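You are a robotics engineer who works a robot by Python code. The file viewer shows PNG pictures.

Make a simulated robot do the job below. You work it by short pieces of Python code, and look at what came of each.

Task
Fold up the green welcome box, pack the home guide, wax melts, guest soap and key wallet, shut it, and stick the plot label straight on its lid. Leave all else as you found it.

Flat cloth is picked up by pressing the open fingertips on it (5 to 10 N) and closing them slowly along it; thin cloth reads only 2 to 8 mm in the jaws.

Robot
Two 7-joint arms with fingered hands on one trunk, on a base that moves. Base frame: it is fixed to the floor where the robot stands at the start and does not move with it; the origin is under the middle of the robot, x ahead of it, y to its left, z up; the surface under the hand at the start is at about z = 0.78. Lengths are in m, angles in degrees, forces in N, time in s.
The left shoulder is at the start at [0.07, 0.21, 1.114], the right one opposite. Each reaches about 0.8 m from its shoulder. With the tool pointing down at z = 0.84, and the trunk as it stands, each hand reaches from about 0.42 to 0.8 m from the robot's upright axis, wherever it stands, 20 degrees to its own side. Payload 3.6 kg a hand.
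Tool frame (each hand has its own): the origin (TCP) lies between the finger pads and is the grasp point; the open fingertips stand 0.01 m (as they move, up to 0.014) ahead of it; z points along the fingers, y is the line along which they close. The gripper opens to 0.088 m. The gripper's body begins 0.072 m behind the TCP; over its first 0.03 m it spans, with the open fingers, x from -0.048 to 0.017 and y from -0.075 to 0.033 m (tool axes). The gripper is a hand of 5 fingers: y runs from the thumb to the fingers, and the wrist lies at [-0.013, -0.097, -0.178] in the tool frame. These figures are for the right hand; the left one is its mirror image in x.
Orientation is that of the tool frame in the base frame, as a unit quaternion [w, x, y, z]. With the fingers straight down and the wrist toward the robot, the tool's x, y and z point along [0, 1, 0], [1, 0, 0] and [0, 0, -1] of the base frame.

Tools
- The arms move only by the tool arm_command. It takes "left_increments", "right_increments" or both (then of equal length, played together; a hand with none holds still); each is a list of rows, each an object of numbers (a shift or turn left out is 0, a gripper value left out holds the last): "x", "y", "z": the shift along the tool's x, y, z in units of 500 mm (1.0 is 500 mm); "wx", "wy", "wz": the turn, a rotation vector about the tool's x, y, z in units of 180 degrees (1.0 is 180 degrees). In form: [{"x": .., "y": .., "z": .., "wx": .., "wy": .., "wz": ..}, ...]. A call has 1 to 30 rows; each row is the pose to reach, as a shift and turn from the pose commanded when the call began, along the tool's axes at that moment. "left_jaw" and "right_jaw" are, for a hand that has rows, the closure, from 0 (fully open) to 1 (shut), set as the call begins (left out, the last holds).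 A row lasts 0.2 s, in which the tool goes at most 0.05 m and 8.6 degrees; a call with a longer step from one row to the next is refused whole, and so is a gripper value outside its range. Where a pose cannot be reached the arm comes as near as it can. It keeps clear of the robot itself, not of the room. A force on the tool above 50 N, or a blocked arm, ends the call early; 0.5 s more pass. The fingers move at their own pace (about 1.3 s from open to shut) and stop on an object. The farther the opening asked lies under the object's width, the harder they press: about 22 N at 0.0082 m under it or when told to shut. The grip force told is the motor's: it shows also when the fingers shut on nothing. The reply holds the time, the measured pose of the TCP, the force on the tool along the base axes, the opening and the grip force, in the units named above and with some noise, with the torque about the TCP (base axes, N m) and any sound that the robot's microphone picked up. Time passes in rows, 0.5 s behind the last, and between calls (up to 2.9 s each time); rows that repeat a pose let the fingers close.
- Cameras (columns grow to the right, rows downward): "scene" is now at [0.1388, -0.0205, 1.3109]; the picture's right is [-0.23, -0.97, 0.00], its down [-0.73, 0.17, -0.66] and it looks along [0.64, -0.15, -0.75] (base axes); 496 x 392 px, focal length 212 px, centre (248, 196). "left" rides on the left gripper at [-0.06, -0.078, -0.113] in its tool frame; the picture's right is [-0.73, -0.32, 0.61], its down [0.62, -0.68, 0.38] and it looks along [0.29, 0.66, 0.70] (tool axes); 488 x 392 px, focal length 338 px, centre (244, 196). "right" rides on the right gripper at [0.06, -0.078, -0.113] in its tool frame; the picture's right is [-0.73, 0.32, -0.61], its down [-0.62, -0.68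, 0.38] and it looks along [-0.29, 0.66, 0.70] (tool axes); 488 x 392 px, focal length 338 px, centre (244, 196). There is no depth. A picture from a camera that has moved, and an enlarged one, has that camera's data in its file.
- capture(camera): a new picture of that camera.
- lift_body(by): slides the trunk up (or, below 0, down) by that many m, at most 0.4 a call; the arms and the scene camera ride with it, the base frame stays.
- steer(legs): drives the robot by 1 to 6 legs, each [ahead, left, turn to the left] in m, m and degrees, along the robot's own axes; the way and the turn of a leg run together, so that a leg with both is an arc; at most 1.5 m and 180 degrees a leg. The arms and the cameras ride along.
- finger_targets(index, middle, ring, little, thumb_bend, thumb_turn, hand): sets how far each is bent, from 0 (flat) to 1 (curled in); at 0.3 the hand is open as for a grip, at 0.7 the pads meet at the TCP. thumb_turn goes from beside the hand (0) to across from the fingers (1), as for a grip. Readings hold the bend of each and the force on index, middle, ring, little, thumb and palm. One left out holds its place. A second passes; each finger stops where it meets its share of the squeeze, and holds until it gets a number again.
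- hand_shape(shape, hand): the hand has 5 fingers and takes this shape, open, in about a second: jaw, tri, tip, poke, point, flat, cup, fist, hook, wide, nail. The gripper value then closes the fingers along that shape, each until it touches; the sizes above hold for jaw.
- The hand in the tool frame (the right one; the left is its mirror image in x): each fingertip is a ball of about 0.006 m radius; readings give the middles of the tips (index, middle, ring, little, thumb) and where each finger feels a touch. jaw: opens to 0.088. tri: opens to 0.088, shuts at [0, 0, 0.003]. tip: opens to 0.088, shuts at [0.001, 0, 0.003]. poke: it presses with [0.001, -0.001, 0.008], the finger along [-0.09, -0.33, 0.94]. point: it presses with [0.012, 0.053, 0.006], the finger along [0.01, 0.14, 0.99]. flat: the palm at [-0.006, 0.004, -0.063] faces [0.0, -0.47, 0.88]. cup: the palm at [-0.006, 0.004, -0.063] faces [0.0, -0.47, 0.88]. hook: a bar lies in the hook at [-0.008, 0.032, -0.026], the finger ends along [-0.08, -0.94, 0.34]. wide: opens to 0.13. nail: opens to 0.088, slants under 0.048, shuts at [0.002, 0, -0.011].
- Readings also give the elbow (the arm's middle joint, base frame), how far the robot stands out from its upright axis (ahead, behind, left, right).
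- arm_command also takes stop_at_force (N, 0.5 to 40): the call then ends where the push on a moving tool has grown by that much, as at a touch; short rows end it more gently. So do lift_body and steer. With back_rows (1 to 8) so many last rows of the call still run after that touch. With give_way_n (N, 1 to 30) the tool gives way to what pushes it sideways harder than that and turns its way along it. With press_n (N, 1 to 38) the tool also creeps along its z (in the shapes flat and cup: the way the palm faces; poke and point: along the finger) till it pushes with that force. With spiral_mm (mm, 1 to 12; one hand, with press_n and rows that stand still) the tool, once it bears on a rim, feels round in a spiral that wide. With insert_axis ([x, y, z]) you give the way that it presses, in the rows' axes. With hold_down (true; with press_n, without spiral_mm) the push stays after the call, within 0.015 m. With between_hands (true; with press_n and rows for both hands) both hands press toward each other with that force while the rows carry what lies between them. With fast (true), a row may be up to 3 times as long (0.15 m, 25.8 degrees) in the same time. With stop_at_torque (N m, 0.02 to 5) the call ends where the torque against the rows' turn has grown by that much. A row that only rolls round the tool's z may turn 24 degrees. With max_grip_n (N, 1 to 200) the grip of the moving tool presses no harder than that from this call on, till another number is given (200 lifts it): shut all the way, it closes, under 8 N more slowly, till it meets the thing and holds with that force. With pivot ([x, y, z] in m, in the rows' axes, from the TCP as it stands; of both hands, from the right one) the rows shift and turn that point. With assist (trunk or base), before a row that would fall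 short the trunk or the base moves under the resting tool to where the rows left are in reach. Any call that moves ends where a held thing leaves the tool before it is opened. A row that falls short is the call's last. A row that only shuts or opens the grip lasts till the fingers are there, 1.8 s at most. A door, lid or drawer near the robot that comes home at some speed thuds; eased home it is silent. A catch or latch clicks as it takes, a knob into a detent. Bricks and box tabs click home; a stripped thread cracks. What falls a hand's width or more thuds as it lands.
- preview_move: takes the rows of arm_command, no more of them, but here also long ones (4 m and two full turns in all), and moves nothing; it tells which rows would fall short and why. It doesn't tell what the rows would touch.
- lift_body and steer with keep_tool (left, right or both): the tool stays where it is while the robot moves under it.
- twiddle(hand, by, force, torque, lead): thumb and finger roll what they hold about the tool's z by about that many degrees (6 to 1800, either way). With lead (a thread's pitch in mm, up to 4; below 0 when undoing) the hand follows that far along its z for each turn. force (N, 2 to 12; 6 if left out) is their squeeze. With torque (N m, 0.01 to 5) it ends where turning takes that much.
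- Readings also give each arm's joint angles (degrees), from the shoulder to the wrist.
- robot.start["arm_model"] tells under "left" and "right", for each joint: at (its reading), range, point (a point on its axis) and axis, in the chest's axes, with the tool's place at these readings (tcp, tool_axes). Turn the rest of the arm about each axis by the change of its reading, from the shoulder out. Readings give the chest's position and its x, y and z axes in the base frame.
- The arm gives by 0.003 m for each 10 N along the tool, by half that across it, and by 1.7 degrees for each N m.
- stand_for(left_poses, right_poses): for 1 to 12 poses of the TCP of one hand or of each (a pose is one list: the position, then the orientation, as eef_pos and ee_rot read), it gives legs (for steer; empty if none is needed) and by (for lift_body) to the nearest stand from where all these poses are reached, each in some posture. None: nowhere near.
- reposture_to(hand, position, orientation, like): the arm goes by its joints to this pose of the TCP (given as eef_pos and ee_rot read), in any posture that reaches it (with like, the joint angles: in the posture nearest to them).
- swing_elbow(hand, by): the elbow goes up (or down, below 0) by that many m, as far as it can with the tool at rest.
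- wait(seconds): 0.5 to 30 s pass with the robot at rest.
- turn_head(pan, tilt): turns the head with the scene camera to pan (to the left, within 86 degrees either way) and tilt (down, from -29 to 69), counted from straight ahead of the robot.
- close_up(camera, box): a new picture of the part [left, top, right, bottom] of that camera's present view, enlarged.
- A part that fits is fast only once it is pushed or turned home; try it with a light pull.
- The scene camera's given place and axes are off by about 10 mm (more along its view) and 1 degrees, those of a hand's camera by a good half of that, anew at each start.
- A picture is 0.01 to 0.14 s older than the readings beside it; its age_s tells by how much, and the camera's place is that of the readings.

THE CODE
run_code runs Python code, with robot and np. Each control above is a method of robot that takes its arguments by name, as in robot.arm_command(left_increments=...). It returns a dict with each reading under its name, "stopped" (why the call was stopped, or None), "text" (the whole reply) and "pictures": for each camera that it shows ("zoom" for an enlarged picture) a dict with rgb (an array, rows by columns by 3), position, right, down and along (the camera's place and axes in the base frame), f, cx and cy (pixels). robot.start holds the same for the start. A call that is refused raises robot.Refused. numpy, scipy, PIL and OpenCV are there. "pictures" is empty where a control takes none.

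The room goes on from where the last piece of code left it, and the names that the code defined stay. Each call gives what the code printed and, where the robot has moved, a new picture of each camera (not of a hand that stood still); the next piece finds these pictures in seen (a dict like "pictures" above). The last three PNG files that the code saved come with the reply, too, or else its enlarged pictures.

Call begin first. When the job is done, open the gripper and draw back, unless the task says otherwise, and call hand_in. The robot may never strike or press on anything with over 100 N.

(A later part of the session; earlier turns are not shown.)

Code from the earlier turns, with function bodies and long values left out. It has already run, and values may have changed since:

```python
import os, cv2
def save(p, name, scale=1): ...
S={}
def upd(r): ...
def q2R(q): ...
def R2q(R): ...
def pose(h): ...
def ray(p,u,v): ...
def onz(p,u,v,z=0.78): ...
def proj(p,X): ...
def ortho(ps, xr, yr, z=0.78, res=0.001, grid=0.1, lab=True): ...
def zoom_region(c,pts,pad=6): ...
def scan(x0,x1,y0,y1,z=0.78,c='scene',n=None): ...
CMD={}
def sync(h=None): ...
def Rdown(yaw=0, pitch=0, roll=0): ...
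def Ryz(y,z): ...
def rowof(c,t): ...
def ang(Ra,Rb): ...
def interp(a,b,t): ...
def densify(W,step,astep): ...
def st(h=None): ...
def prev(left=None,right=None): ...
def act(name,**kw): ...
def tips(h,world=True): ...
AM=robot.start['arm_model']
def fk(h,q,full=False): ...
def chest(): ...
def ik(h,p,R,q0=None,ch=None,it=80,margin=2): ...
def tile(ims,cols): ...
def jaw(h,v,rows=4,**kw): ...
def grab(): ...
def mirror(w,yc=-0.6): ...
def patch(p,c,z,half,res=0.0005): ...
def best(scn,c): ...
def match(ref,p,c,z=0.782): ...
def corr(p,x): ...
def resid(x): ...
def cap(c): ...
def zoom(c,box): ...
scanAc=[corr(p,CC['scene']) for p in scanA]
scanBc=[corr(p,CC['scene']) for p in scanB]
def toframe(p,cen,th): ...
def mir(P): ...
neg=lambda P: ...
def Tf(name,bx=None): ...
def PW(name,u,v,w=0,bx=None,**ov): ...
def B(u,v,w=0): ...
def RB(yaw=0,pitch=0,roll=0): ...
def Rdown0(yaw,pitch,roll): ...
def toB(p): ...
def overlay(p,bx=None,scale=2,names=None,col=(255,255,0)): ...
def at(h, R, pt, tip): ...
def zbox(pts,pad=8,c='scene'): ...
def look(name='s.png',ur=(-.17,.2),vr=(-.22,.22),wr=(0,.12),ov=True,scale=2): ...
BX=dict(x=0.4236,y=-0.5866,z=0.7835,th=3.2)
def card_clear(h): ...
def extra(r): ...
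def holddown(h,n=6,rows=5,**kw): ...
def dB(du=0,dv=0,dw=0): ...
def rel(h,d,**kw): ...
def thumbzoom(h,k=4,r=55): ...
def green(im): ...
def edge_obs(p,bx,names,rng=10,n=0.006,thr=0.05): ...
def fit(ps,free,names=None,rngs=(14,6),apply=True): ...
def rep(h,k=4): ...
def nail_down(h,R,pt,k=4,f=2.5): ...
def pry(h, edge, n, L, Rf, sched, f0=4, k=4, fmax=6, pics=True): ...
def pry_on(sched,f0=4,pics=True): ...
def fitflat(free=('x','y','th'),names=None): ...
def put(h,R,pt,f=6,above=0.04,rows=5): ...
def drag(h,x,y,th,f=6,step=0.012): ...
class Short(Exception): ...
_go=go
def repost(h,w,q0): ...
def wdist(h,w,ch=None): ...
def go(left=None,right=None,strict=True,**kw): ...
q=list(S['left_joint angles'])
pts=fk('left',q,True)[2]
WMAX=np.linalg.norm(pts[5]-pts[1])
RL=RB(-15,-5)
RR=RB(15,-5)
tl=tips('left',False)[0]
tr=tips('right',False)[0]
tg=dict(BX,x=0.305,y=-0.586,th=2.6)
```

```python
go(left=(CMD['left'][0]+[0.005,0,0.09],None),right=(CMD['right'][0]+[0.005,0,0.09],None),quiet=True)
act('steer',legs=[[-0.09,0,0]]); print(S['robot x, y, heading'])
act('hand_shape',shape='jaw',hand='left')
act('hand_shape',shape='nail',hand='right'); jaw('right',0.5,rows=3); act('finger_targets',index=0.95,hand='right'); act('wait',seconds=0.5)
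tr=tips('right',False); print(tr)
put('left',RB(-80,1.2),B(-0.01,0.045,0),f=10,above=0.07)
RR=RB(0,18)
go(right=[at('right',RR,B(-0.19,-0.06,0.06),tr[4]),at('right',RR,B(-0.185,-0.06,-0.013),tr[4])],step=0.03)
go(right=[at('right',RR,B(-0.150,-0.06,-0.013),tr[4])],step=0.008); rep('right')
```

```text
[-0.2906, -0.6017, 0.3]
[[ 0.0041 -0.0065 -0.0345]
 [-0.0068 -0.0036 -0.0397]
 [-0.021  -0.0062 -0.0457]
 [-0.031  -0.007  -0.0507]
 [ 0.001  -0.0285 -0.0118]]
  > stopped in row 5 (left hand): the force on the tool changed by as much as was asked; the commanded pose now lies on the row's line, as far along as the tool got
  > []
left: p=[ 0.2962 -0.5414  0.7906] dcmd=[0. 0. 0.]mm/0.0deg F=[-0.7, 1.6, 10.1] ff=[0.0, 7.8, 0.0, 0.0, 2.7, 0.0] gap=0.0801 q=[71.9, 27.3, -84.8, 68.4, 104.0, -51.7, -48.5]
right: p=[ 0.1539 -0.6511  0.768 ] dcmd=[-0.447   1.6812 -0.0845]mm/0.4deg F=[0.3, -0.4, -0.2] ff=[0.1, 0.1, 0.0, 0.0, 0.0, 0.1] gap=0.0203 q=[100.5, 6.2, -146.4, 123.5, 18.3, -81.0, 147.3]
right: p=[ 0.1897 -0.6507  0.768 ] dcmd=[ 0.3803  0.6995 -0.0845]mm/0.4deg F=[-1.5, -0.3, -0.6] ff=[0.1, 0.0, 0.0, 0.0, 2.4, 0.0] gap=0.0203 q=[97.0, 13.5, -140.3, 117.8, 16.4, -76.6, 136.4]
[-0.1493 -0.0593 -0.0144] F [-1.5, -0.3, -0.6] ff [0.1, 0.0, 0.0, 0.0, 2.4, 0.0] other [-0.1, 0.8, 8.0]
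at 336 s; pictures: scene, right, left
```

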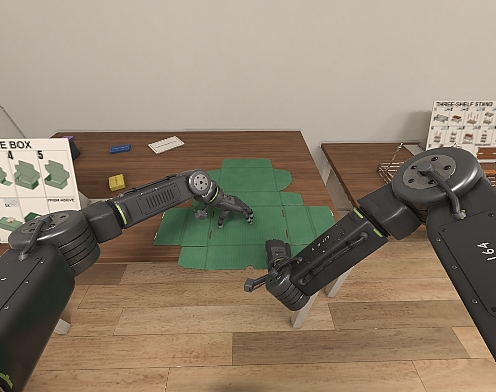

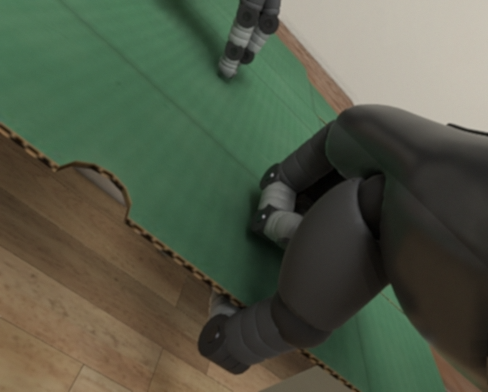

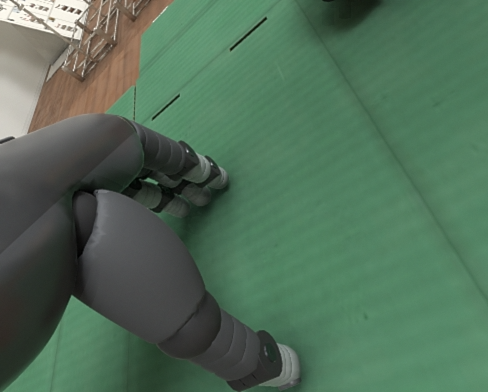

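```python
def arc(h,name,u,v,w,angles,Rf,tip,**kw):
    W=[at(h,Rf(a),PW(name,u,v,w,**{name:a}),tip) for a in angles]
    return go(**{h:W},**kw)
go(right=at('right',RR,B(-0.1525,-0.06,-0.012),tr[4]),quiet=True)
ims=[]
for a0,a1 in [(0,15),(15,30),(30,50),(50,70),(70,90)]:
    arc('right','F',-0.152+0.003*(a0>=30),-0.06,-0.0095,np.linspace(a0,a1,5)[1:],lambda a:RB(0,18-a*0.1),tr[4],step=0.008,hold=2,quiet=True)
    print(a1,end=' '); rep('right'); ims.append(cap('right'))
BX['F']=90
p=look(ur=(-.17,.1),vr=(-.22,.22),wr=(0,.1))
save(tile(ims,3),'t.png')
```

```text
15 [-0.152  -0.0592  0.0057] F [-0.8, -0.3, -3.5] ff [0.1, 0.0, 0.0, 0.0, 3.5, 0.0] other [-1.8, 0.1, 10.5]
30 [-0.1481 -0.0602  0.0237] F [-1.8, -0.2, -4.7] ff [0.1, 0.0, 0.0, 0.0, 4.6, 0.0] other [1.3, -1.0, 11.1]
50 [-0.1329 -0.0607  0.0437] F [-1.7, -1.4, -3.9] ff [0.0, 0.0, 0.0, 0.0, 4.9, 0.0] other [2.9, 0.5, 10.9]
70 [-0.1145 -0.0616  0.0577] F [-3.7, -1.8, -4.6] ff [0.1, 0.1, 0.1, 0.1, 4.2, 0.0] other [2.6, 0.4, 9.4]
90 [-0.0931 -0.0615  0.066 ] F [-3.3, -1.3, -3.1] ff [0.0, 0.1, 0.1, 0.1, 3.4, 0.1] other [2.0, 0.2, 10.0]
at 351 s; pictures: scene, right, s.png, t.png
```

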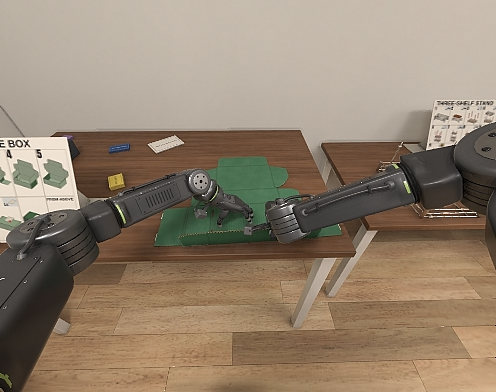

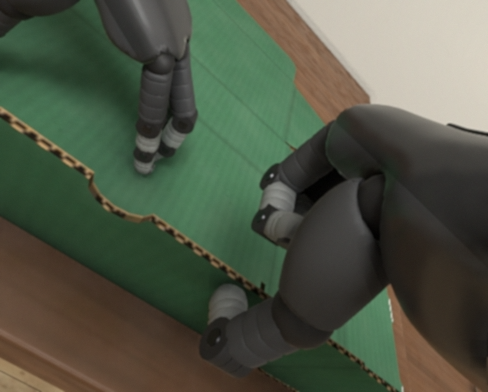

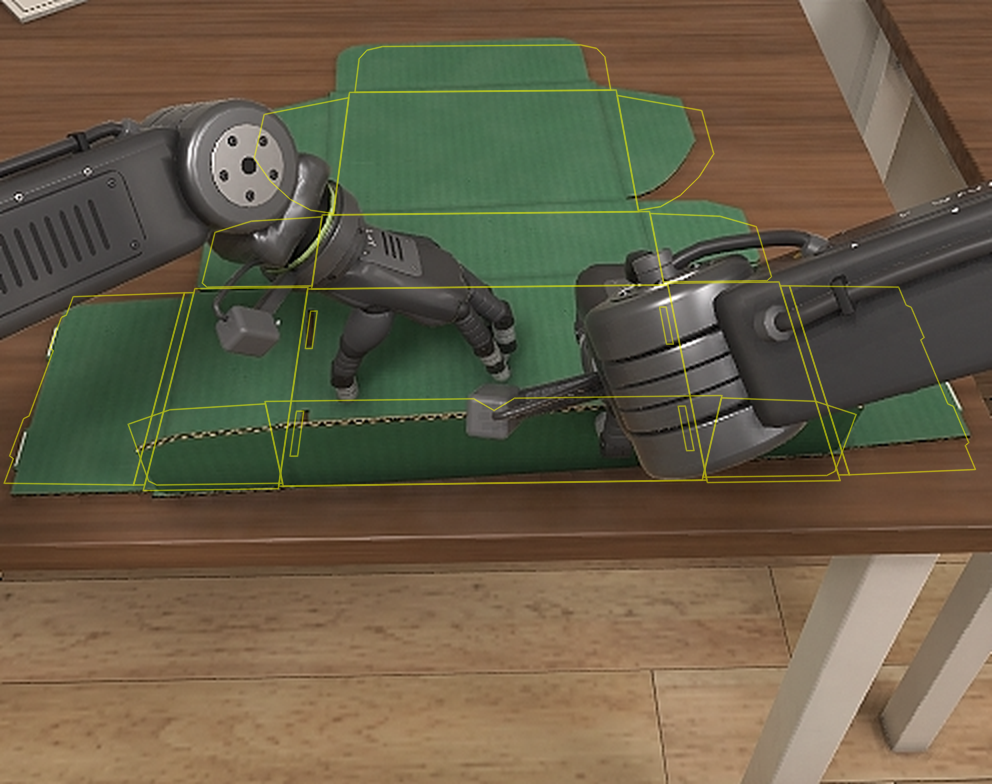

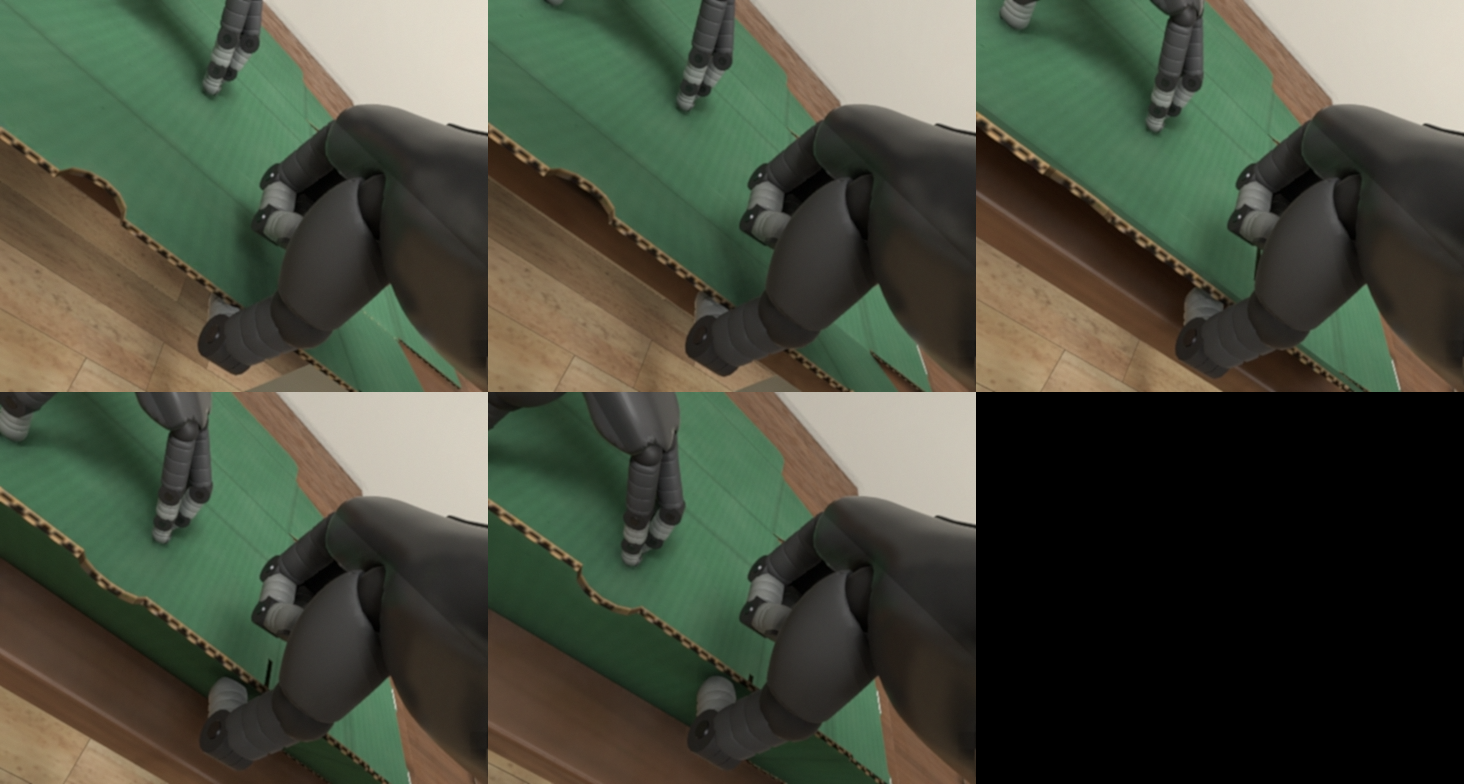

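```python
BX.update(x=0.312,th=5.5)
flatn=['L1','L3','R3','R1','lid','T','dL','dR','eBL','eBR','base']
ps=[zbox([B(u,v) for u in(-.12,.2) for v in vr],3) for vr in((-.3,0),(0,.3))]+[zbox([B(u,v) for u in(.15,.4) for v in (-.2,.2)],3)]
fit(ps,['x','y','th'],flatn,rngs=(30,14,6))
def ang_of(name,p,uv,pt,grid=np.arange(-20,200,0.25)):
    d=[np.linalg.norm(proj(p,PW(name,*pt,**{name:a}))[0]-uv) for a in grid]; i=int(np.argmin(d)); return grid[i],d[i]
t=toB(tips('right')[4]); print('thumb',t,np.degrees(np.arctan2(t[2],-0.0813-t[0]))+np.degrees(np.arcsin(0.0095/np.hypot(t[2],0.0813+t[0]))))
for a in (75,68,61,54,40):
    arc('right','F',-0.149,-0.06,-0.0095,[a],lambda a:RB(0,18-a*0.1),tr[4],step=0.008,hold=2,quiet=True); print(a,end=' '); rep('right')
rel('right',dB(-0.02,-0.08,0.05),quiet=True)
BX['F']=60
p=look(ur=(-.17,.1),vr=(-.22,.22),wr=(0,.1))
```

```text
fit 314 pts, med 0.26 {'x': 0.3141, 'y': -0.5869, 'th': 5.6}
thumb [-0.1045 -0.0541  0.066 ] 78.46976070965201
75 [-0.1079 -0.0582  0.0621] F [-1.1, -0.1, -0.7] ff [0.0, 0.1, 0.0, 0.1, 1.4, 0.0] other [-1.1, -1.5, 10.6]
68 [-0.1158 -0.059   0.0583] F [-0.7, 0.2, 0.7] ff [0.0, 0.0, 0.0, 0.1, 0.7, 0.0] other [-0.2, 0.2, 9.9]
61 [-0.1223 -0.0586  0.054 ] F [0.3, -0.5, -0.6] ff [0.1, 0.0, 0.1, 0.1, 0.3, 0.1] other [0.0, -0.4, 9.9]
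54 [-0.1287 -0.0606  0.0488] F [-0.6, 0.9, 0.4] ff [0.0, 0.0, 0.0, 0.0, 0.0, 0.0] other [0.9, -0.9, 11.0]
40 [-0.1395 -0.0567  0.0359] F [0.5, -0.3, -0.1] ff [0.1, 0.1, 0.0, 0.0, 0.0, 0.0] other [1.0, 0.0, 10.6]
at 367 s; pictures: scene, right, s.png
```

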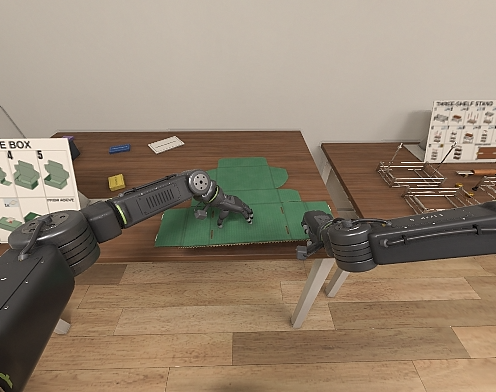

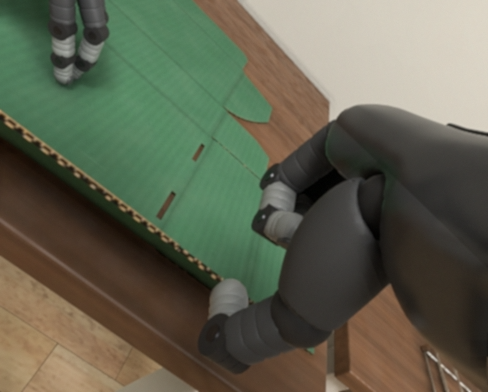

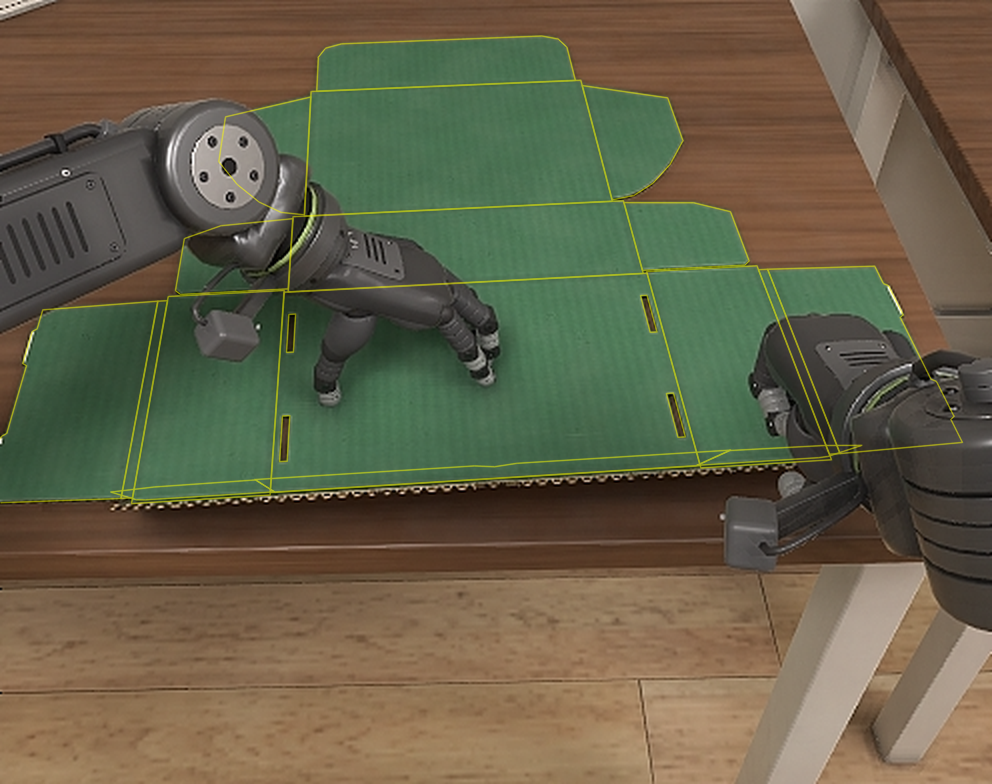

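```python
BX['F']=52
rel('left',(0,0,0.09),quiet=True)
go(right=((0.17,-0.78,0.98),Rdown(25,10)),quiet=True)
hiA=scanAc[0]; loB=scanBc[0]
a=ortho([hiA],(0.25,1.0),(-1.25,-0.8),z=0.7805,res=0.001,grid=0.05)
b=ortho([loB],(0.25,1.0),(-1.25,-0.8),z=0.7805,res=0.001,grid=0.05)
c=ortho(scan(0.25,1.0,-1.25,-0.8),(0.25,1.0),(-1.25,-0.8),z=0.7805,res=0.001,grid=0.05)
save(tile([a,b,c],3),'o.png')
```

```text
at 372 s; pictures: scene, right, left, o.png
```

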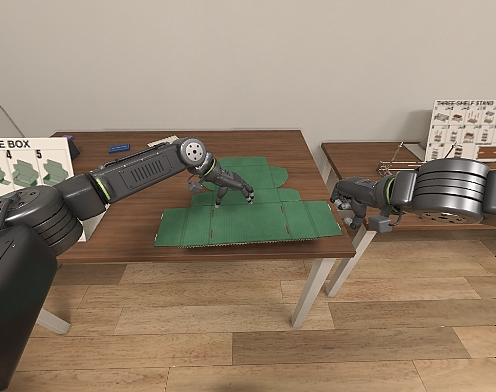

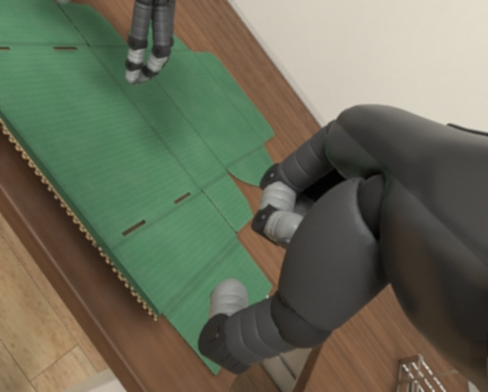

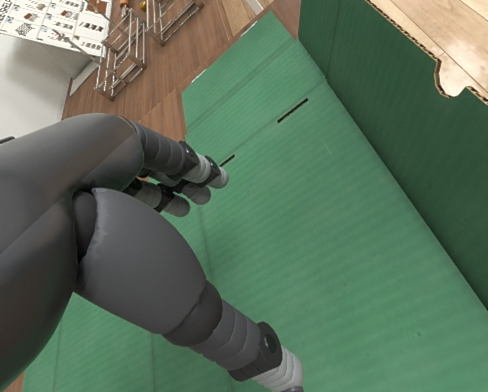

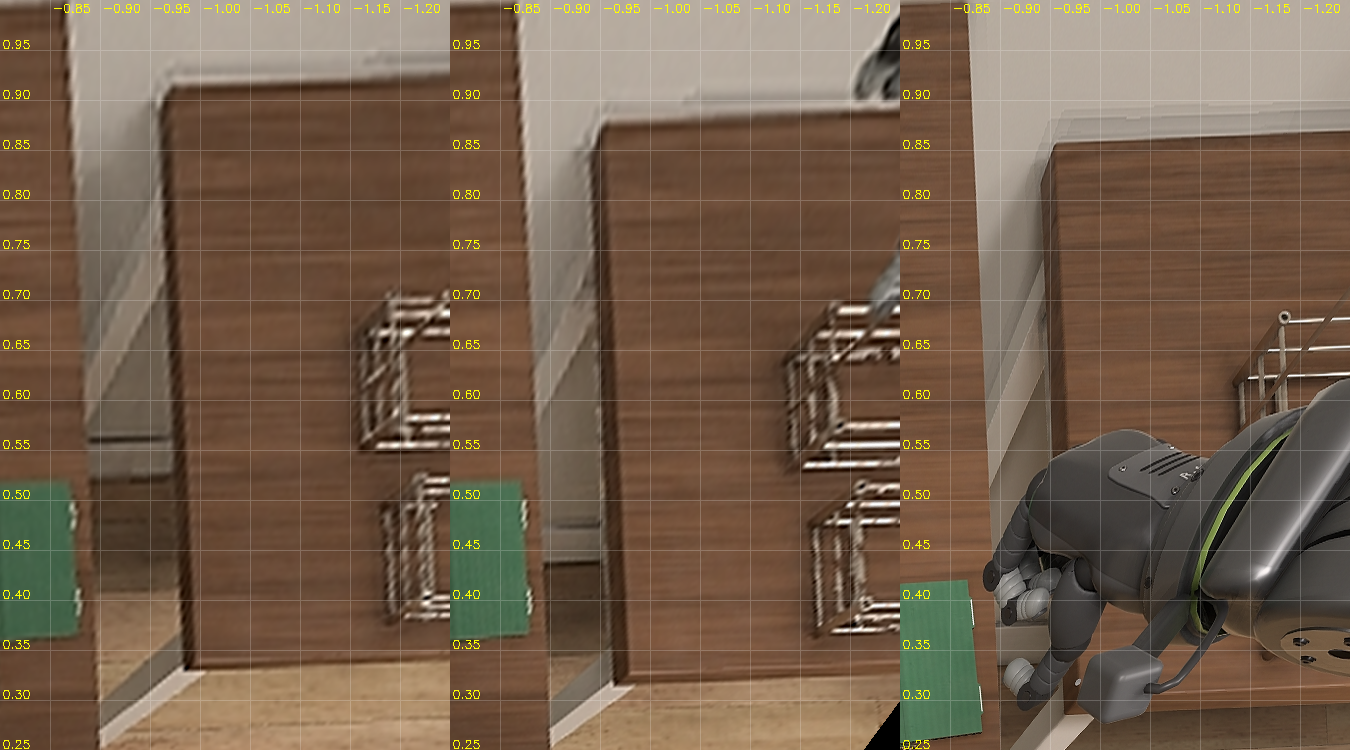

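```python
def edge_angle(name,pts,ps,lo=0,hi=140,step=0.5,show=False):
    # angle at which the panel's cut (tan/dark) edge lies on the line through pts
    best=[]
    G=[cv2.GaussianBlur(green(p['rgb']),(0,0),1.0) for p in ps]
    t=np.linspace(0,1,30)[:,None]
    for a in np.arange(lo,hi,step):
        sc=0
        for p,g in zip(ps,G):
            vals=[]
            for da in(0,-3.5,3.5):
                R,tt=Tf(name,dict(BX,**{name:a+da}))
                X=np.concatenate([np.array(pts[i])*(1-t)+np.array(pts[i+1])*t for i in range(0,len(pts),2)])@R.T+tt
                uv=proj(p,X).astype(np.float32)
                vals.append(cv2.remap(g,uv[None,:,0]-.5,uv[None,:,1]-.5,cv2.INTER_LINEAR)[0])
            sc+=np.mean(np.maximum(np.minimum(vals[1],vals[2])-vals[0],0))
        best.append((sc,a))
    best.sort(reverse=True); return best[0][1],round(best[0][0],3)
FE=[(-.1593,-.12,-.0013),(-.1593,-.015,-.0013),(-.1593,.015,-.0013),(-.1593,.12,-.0013)]
def zbase(): return zbox([B(u,v,w) for u in(-.16,.1) for v in(-.14,.14) for w in(0,.08)],3)
def fitbase(names=None,rngs=(20,8)):
    ps=[zbox([B(u,v) for u in(-.1,.2) for v in vr],3) for vr in((-.3,0),(0,.3))]+[zbox([B(u,v) for u in(.15,.4) for v in (-.2,.2)],3)]
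    return fit(ps,['x','y','th'],names or flatn,rngs=rngs)
act('hand_shape',shape='point',hand='right'); act('wait',seconds=0.5); tr=tips('right',False)[0]
put('left',RB(-80,1.5),B(0.025,0.0,0),f=20,above=0.07,rows=8)
fitbase()
RR=RB(25,18)
def pushF(a0,a1,hold_s=0):
    arc('right','F',-0.148,-0.03,-0.0088,np.linspace(a0,a1,6),lambda a:RR,tr,step=0.008,hold=2,quiet=True); rep('right',0)
    for i in range(int(hold_s/10)):
        act('wait',seconds=10); print(i,S['right_finger forces'][0],end='; ')
    t=toB(tips('right')[0]); print('angle held',np.degrees(np.arctan2(t[2],-0.0813-t[0]))+np.degrees(np.arcsin(0.0088/np.hypot(t[2],0.0813+t[0]))))
    arc('right','F',-0.148,-0.03,-0.0088,np.linspace(a1,a1-42,4)[1:],lambda a:RR,tr,step=0.012,hold=2,quiet=True)
    print('rest',edge_angle('F',FE,[zbase()],40,130))
go(right=[at('right',RR,B(-0.17,-0.04,0.09),tr),at('right',RR,PW('F',-0.148,-0.03,-0.0088,F=40),tr)],quiet=True)
pushF(44,90)
act('wait',seconds=20); print('rest later',edge_angle('F',FE,[zbase()],40,130))
pushF(50,90,60)
BX['F']=edge_angle('F',FE,[zbase()],40,130)[0]
look(ur=(-.17,.1),vr=(-.22,.22),wr=(0,.1));
```

```text
> stopped in row 4 (left hand): the force on the tool changed by as much as was asked; the commanded pose now lies on the row's line, as far along as the tool got
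  > []
left: p=[ 0.3388 -0.5862  0.7904] dcmd=[0. 0. 0.]mm/0.0deg F=[-2.0, 2.4, 19.8] ff=[0.0, 15.2, 0.0, 0.0, 5.2, 0.1] gap=0.0864 q=[71.7, 12.8, -80.9, 46.6, 104.6, -54.0, -53.4]
fit 390 pts, med 0.31 {'x': 0.314, 'y': -0.5869, 'th': 5.6}
[-0.0884 -0.0292  0.0676] F [-2.5, -1.5, -1.7] ff [3.1, 0.0, 0.0, 0.1, 0.0, 0.0] other [-1.7, 2.2, 20.9]
angle held 91.46827328765117
rest (np.float64(64.0), np.float32(0.184))
rest later (np.float64(63.5), np.float32(0.181))
[-0.0892 -0.0302  0.0654] F [-2.2, -0.7, -1.4] ff [2.6, 0.1, 0.0, 0.1, 0.0, 0.0] other [0.0, 1.5, 20.9]
0 2.2; 1 2.4; 2 1.8; 3 2.3; 4 2.5; 5 2.6; angle held 90.71253338024766
rest (np.float64(71.0), np.float32(0.194))
at 481 s; pictures: scene, right, left, s.png
```

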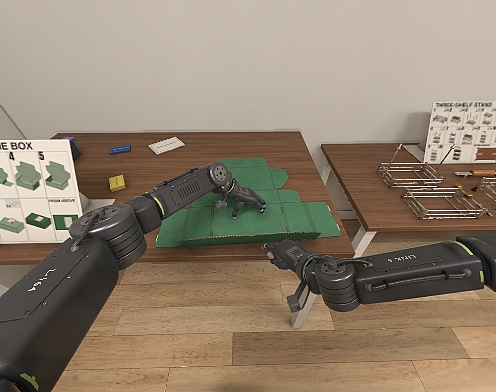

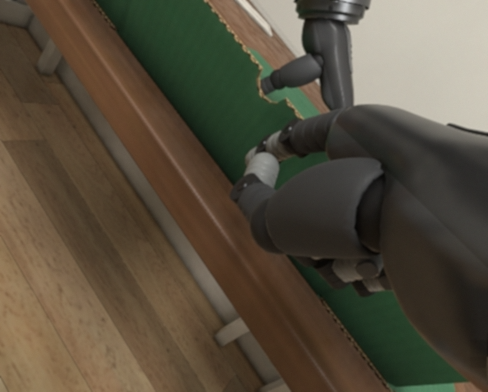

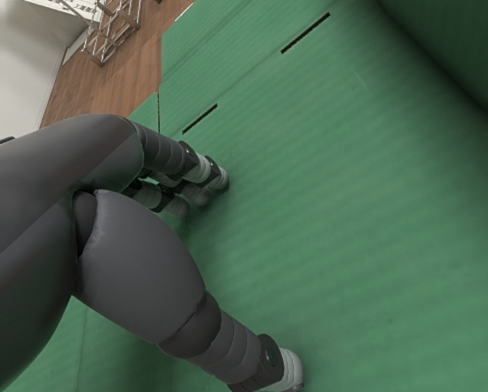

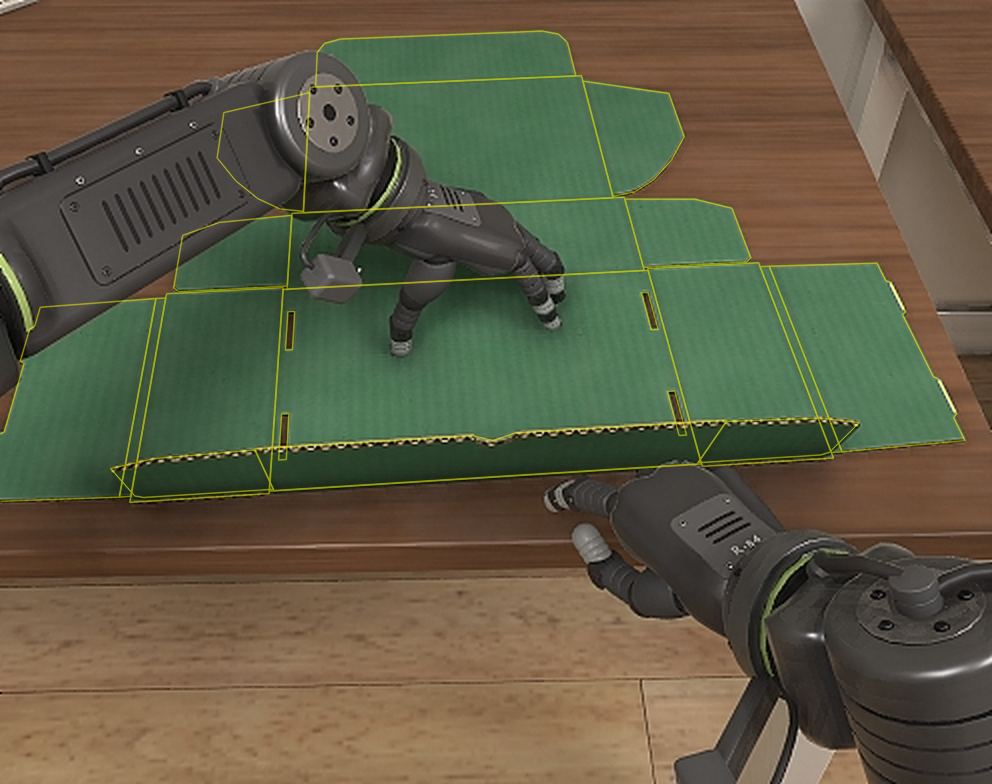

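```python
pushF(55,113)
BX['F']=float(edge_angle('F',FE,[zbase()],40,130)[0])
fitbase()
look(ur=(-.17,.1),vr=(-.22,.22),wr=(0,.1));
```

```text
[-0.0633 -0.03    0.0668] F [-3.7, 1.2, -1.3] ff [4.3, 0.1, 0.0, 0.0, 0.1, 0.0] other [1.0, 0.2, 18.9]
angle held 112.40719432382149
rest (np.float64(79.5), np.float32(0.164))
fit 366 pts, med 0.28 {'x': 0.3142, 'y': -0.5871, 'th': 5.7}
at 495 s; pictures: scene, right, s.png
```

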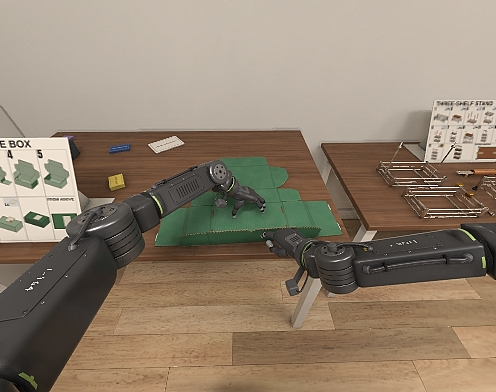

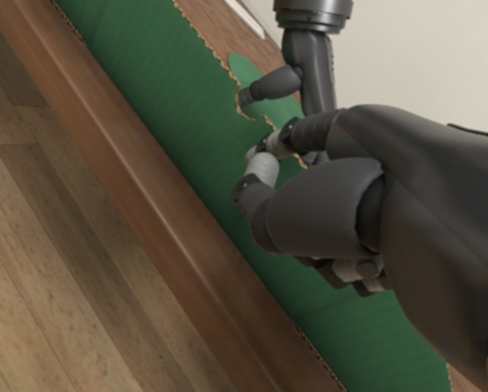

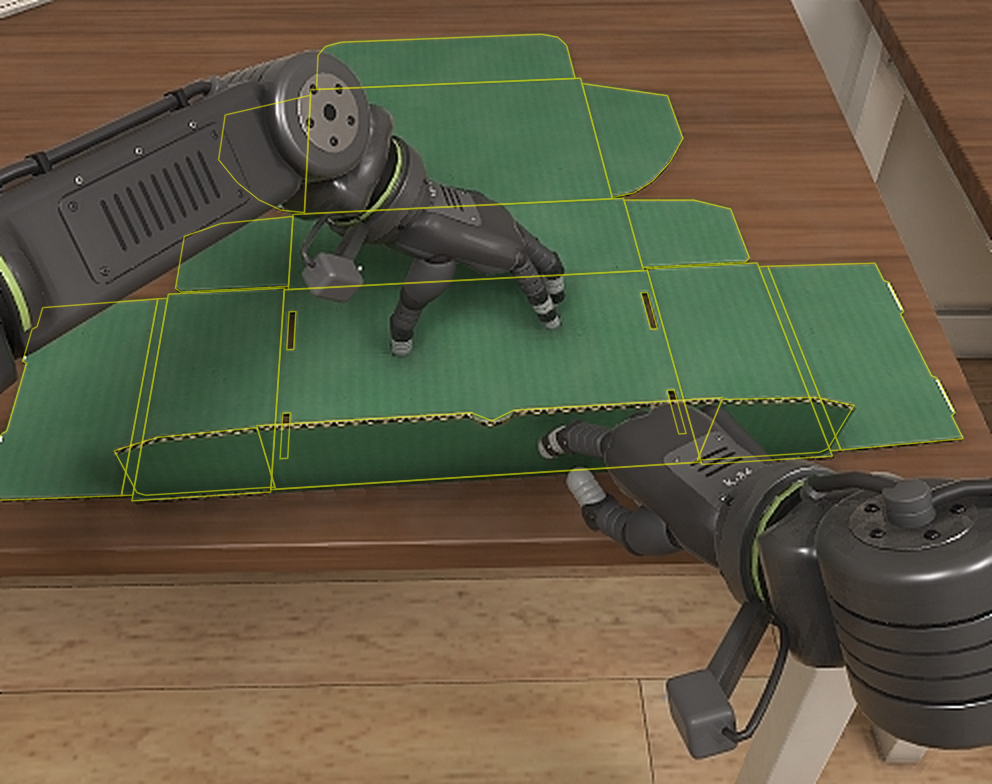

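```python
pushF(72,115,30)
BX['F']=float(edge_angle('F',FE,[zbase()],40,130)[0])
```

```text
[-0.0574 -0.0286  0.0648] F [-2.9, -1.4, 0.6] ff [3.0, 0.0, 0.0, 0.1, 0.0, 0.0] other [1.0, 1.0, 19.6]
0 3.0; 1 2.2; 2 1.6; angle held 116.07182761839772
rest (np.float64(92.0), np.float32(0.168))
at 535 s; pictures: scene, right, 496_zoom.png, 498_zoom.png
```

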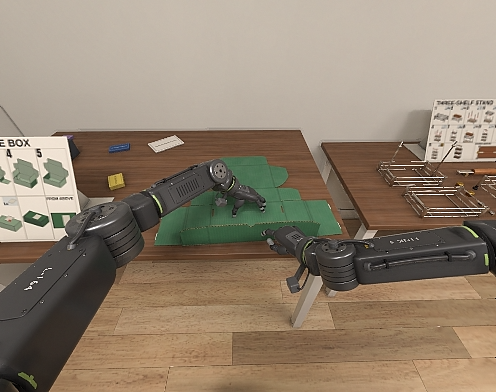

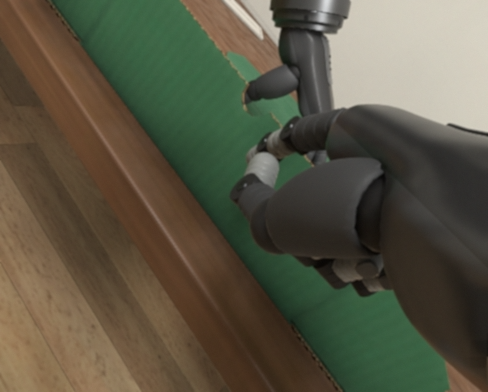

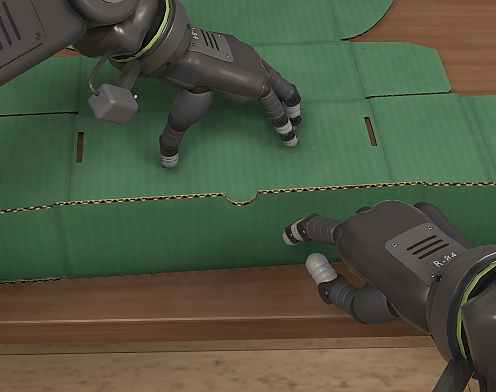

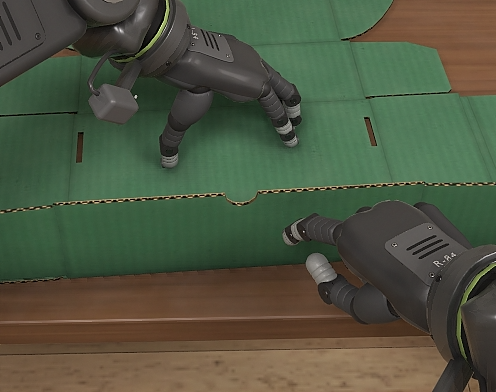

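```python
go(right=[(CMD['right'][0]+[-0.03,-0.03,0.02],None),((0.12,-0.86,0.98),Rdown(30,10))],quiet=True)
rel('left',(0,0,0.10),quiet=True)
act('hand_shape',shape='point',hand='left'); act('wait',seconds=0.5); tl=tips('left',False)[0]
RL=RB(-20,-5)
go(left=[at('left',RL,B(0.112,0.218,0.10),tl),at('left',RL,B(0.112,0.218,0.014),tl)],quiet=True)
go(left=at('left',RL,B(0.112,0.218,-0.004),tl),step=0.003,stop_at_force=1.8,quiet=True); rep('left',0)
tl=tips('left',False)[0]
p0=tips('left')[0]
go(left=at('left',RL,p0+[0,-0.085,0],tl),step=0.007,press_n=1.5)
BX.update(y=BX['y']-0.073,th=3)
fitbase(rngs=(40,20,8))
look(ur=(-.1,.39),vr=(-.3,.3),wr=(0,.08));
```

```text
> stopped in row 4 (left hand): the force on the tool changed by as much as was asked; the commanded pose now lies on the row's line, as far along as the tool got
[0.1131 0.2176 0.0032] F [0.0, -0.2, 0.0] ff [0.1, 0.1, 0.0, 0.1, 0.0, 0.1] other [0.7, -0.4, 0.2]
left: p=[ 0.3594 -0.4211  0.7895] dcmd=[0. 0. 0.]mm/0.0deg F=[-0.2, 1.5, 2.0] ff=[2.1, 0.0, 0.1, 0.1, 0.0, 0.0] gap=0.0808 q=[76.6, 34.0, -92.8, 70.6, 66.3, -47.9, 31.0]
fit 458 pts, med 0.28 {'x': 0.3092, 'y': -0.6566, 'th': 3.7}
at 552 s; pictures: scene, right, left, s.png
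```

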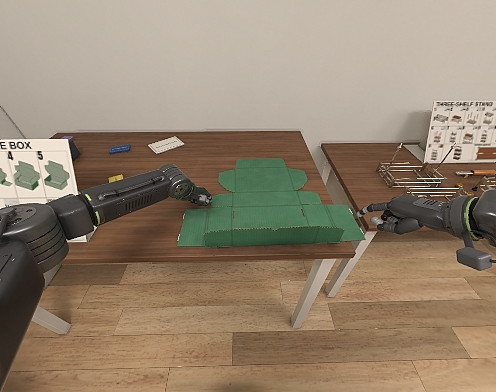

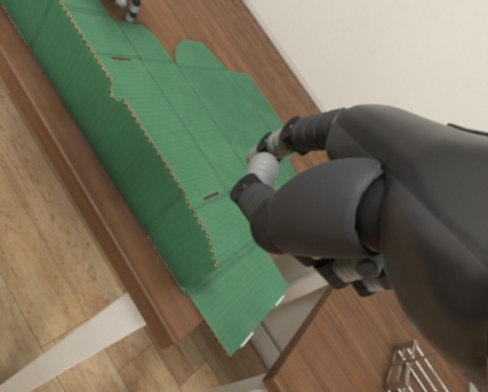

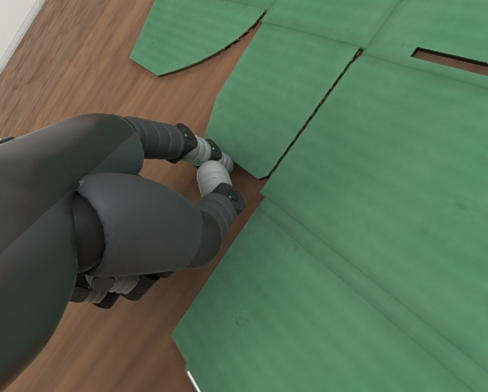

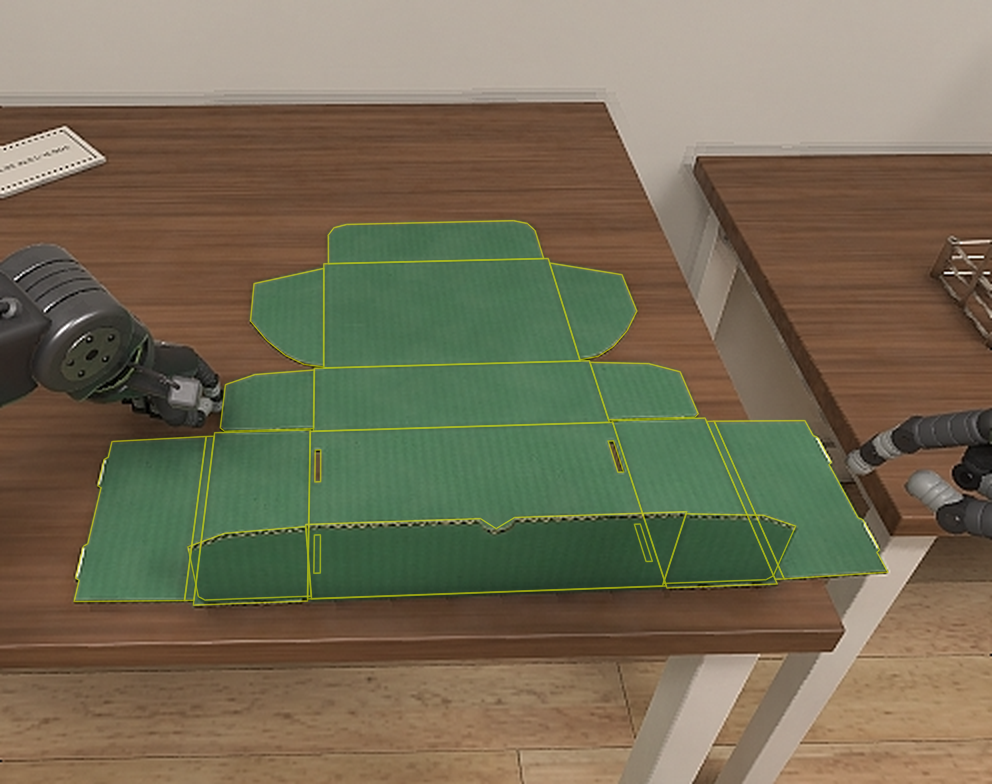

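```python
tl=tips('left',False)[0]; p0=tips('left')[0]
go(left=at('left',RL,p0+[0.004,-0.10,0],tl),step=0.007,press_n=1.5)
BX.update(y=BX['y']-0.096,th=1.0)
fitbase(rngs=(40,20,8))
rel('left',(0,0.008,0.12),quiet=True)
look(ur=(-.1,.39),vr=(-.3,.3),wr=(0,.08));
```

```text
left: p=[ 0.362  -0.5208  0.7902] dcmd=[0. 0. 0.]mm/0.0deg F=[0.3, 0.2, 0.0] ff=[0.7, 0.1, 0.0, 0.0, 0.0, 0.0] gap=0.0808 q=[76.1, 21.0, -91.8, 65.8, 60.5, -52.2, 39.6]
fit 440 pts, med 0.26 {'x': 0.3026, 'y': -0.752, 'th': 1.1}
at 557 s; pictures: scene, left, s.png
```

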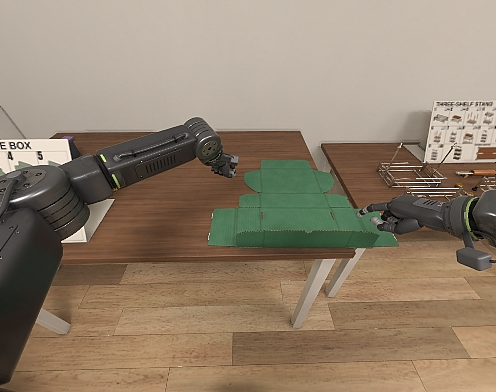

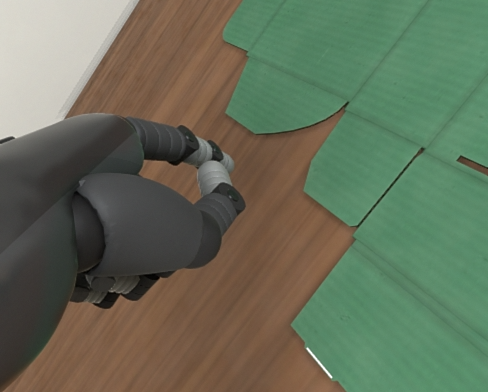

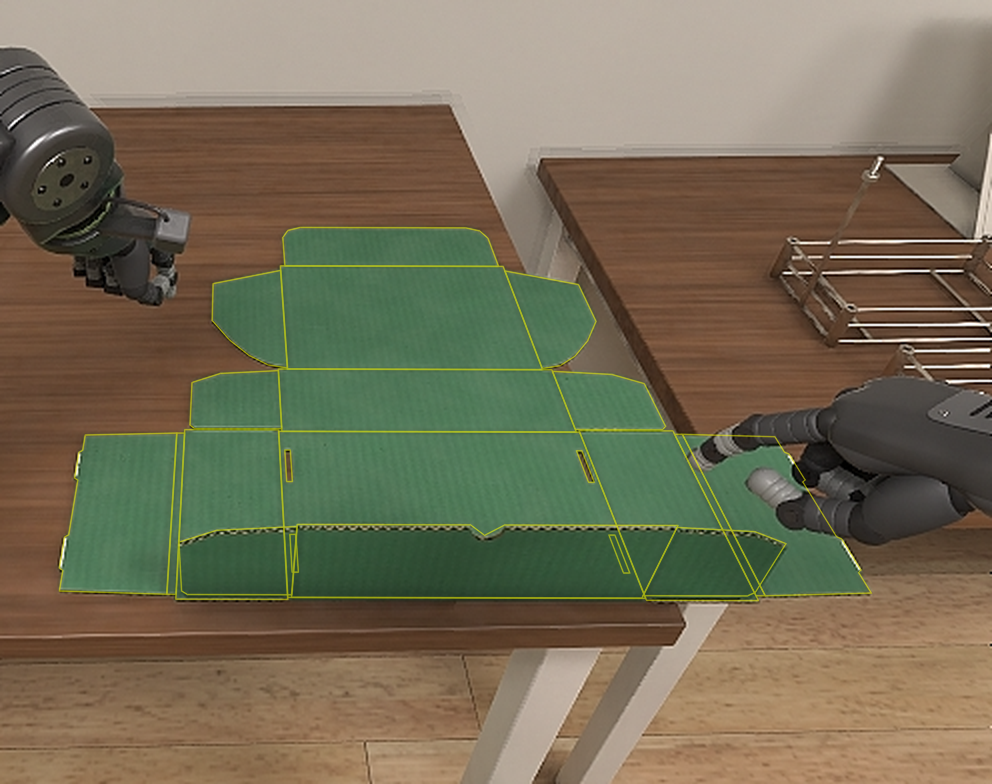

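```python
act('turn_head',pan=0,tilt=20)
go(right=[((0.17,-0.74,1.1),Rdown(70,20))],quiet=True)
p=cap('scene')
tgt=np.array([0.21,-0.60,1.12]); d=tgt+[0,-0.04,0.06]-p['position']; d/=np.linalg.norm(d)
y=np.array([0,np.cos(0.4),np.sin(0.4)]); y-=d*(y@d); y/=np.linalg.norm(y)
Rs=np.stack([-d,y,np.cross(-d,y)],1)
go(right=(tgt,Rs),quiet=True)
def toolortho(h,x0=0.005,yr=(-0.17,0.1),zr=(-0.24,0.02),res=0.0005):
    pp,R=pose(h); z=zbox([pp+R@np.array([x0,y,z]) for y in yr for z in zr],0)
    # frame: x'=-z_tool, y'=y_tool, z'=x_tool
    A=np.stack([-R[:,2],R[:,1],R[:,0]],0); q=dict(z); q['position']=A@(z['position']-pp)
    for k in('right','down','along'): q[k]=A@z[k]
    return ortho(q,(-zr[1],-zr[0]),yr,z=x0,res=res,grid=0.02),z
ims=[]; HS={}
for nm in('point','jaw','shut','flat','poke','nail'):
    if nm=='shut': jaw('right',1.0,rows=2,max_grip_n=5)
    else: act('hand_shape',shape=nm,hand='right')
    if nm=='nail': jaw('right',0.5,rows=3)
    act('wait',seconds=0.5)
    o,z=toolortho('right'); ims.append(o); HS[nm]=(z,pose('right'),tips('right',False))
save(tile(ims,3),'t.png')
```

```text
at 578 s; pictures: scene, right, t.png
```

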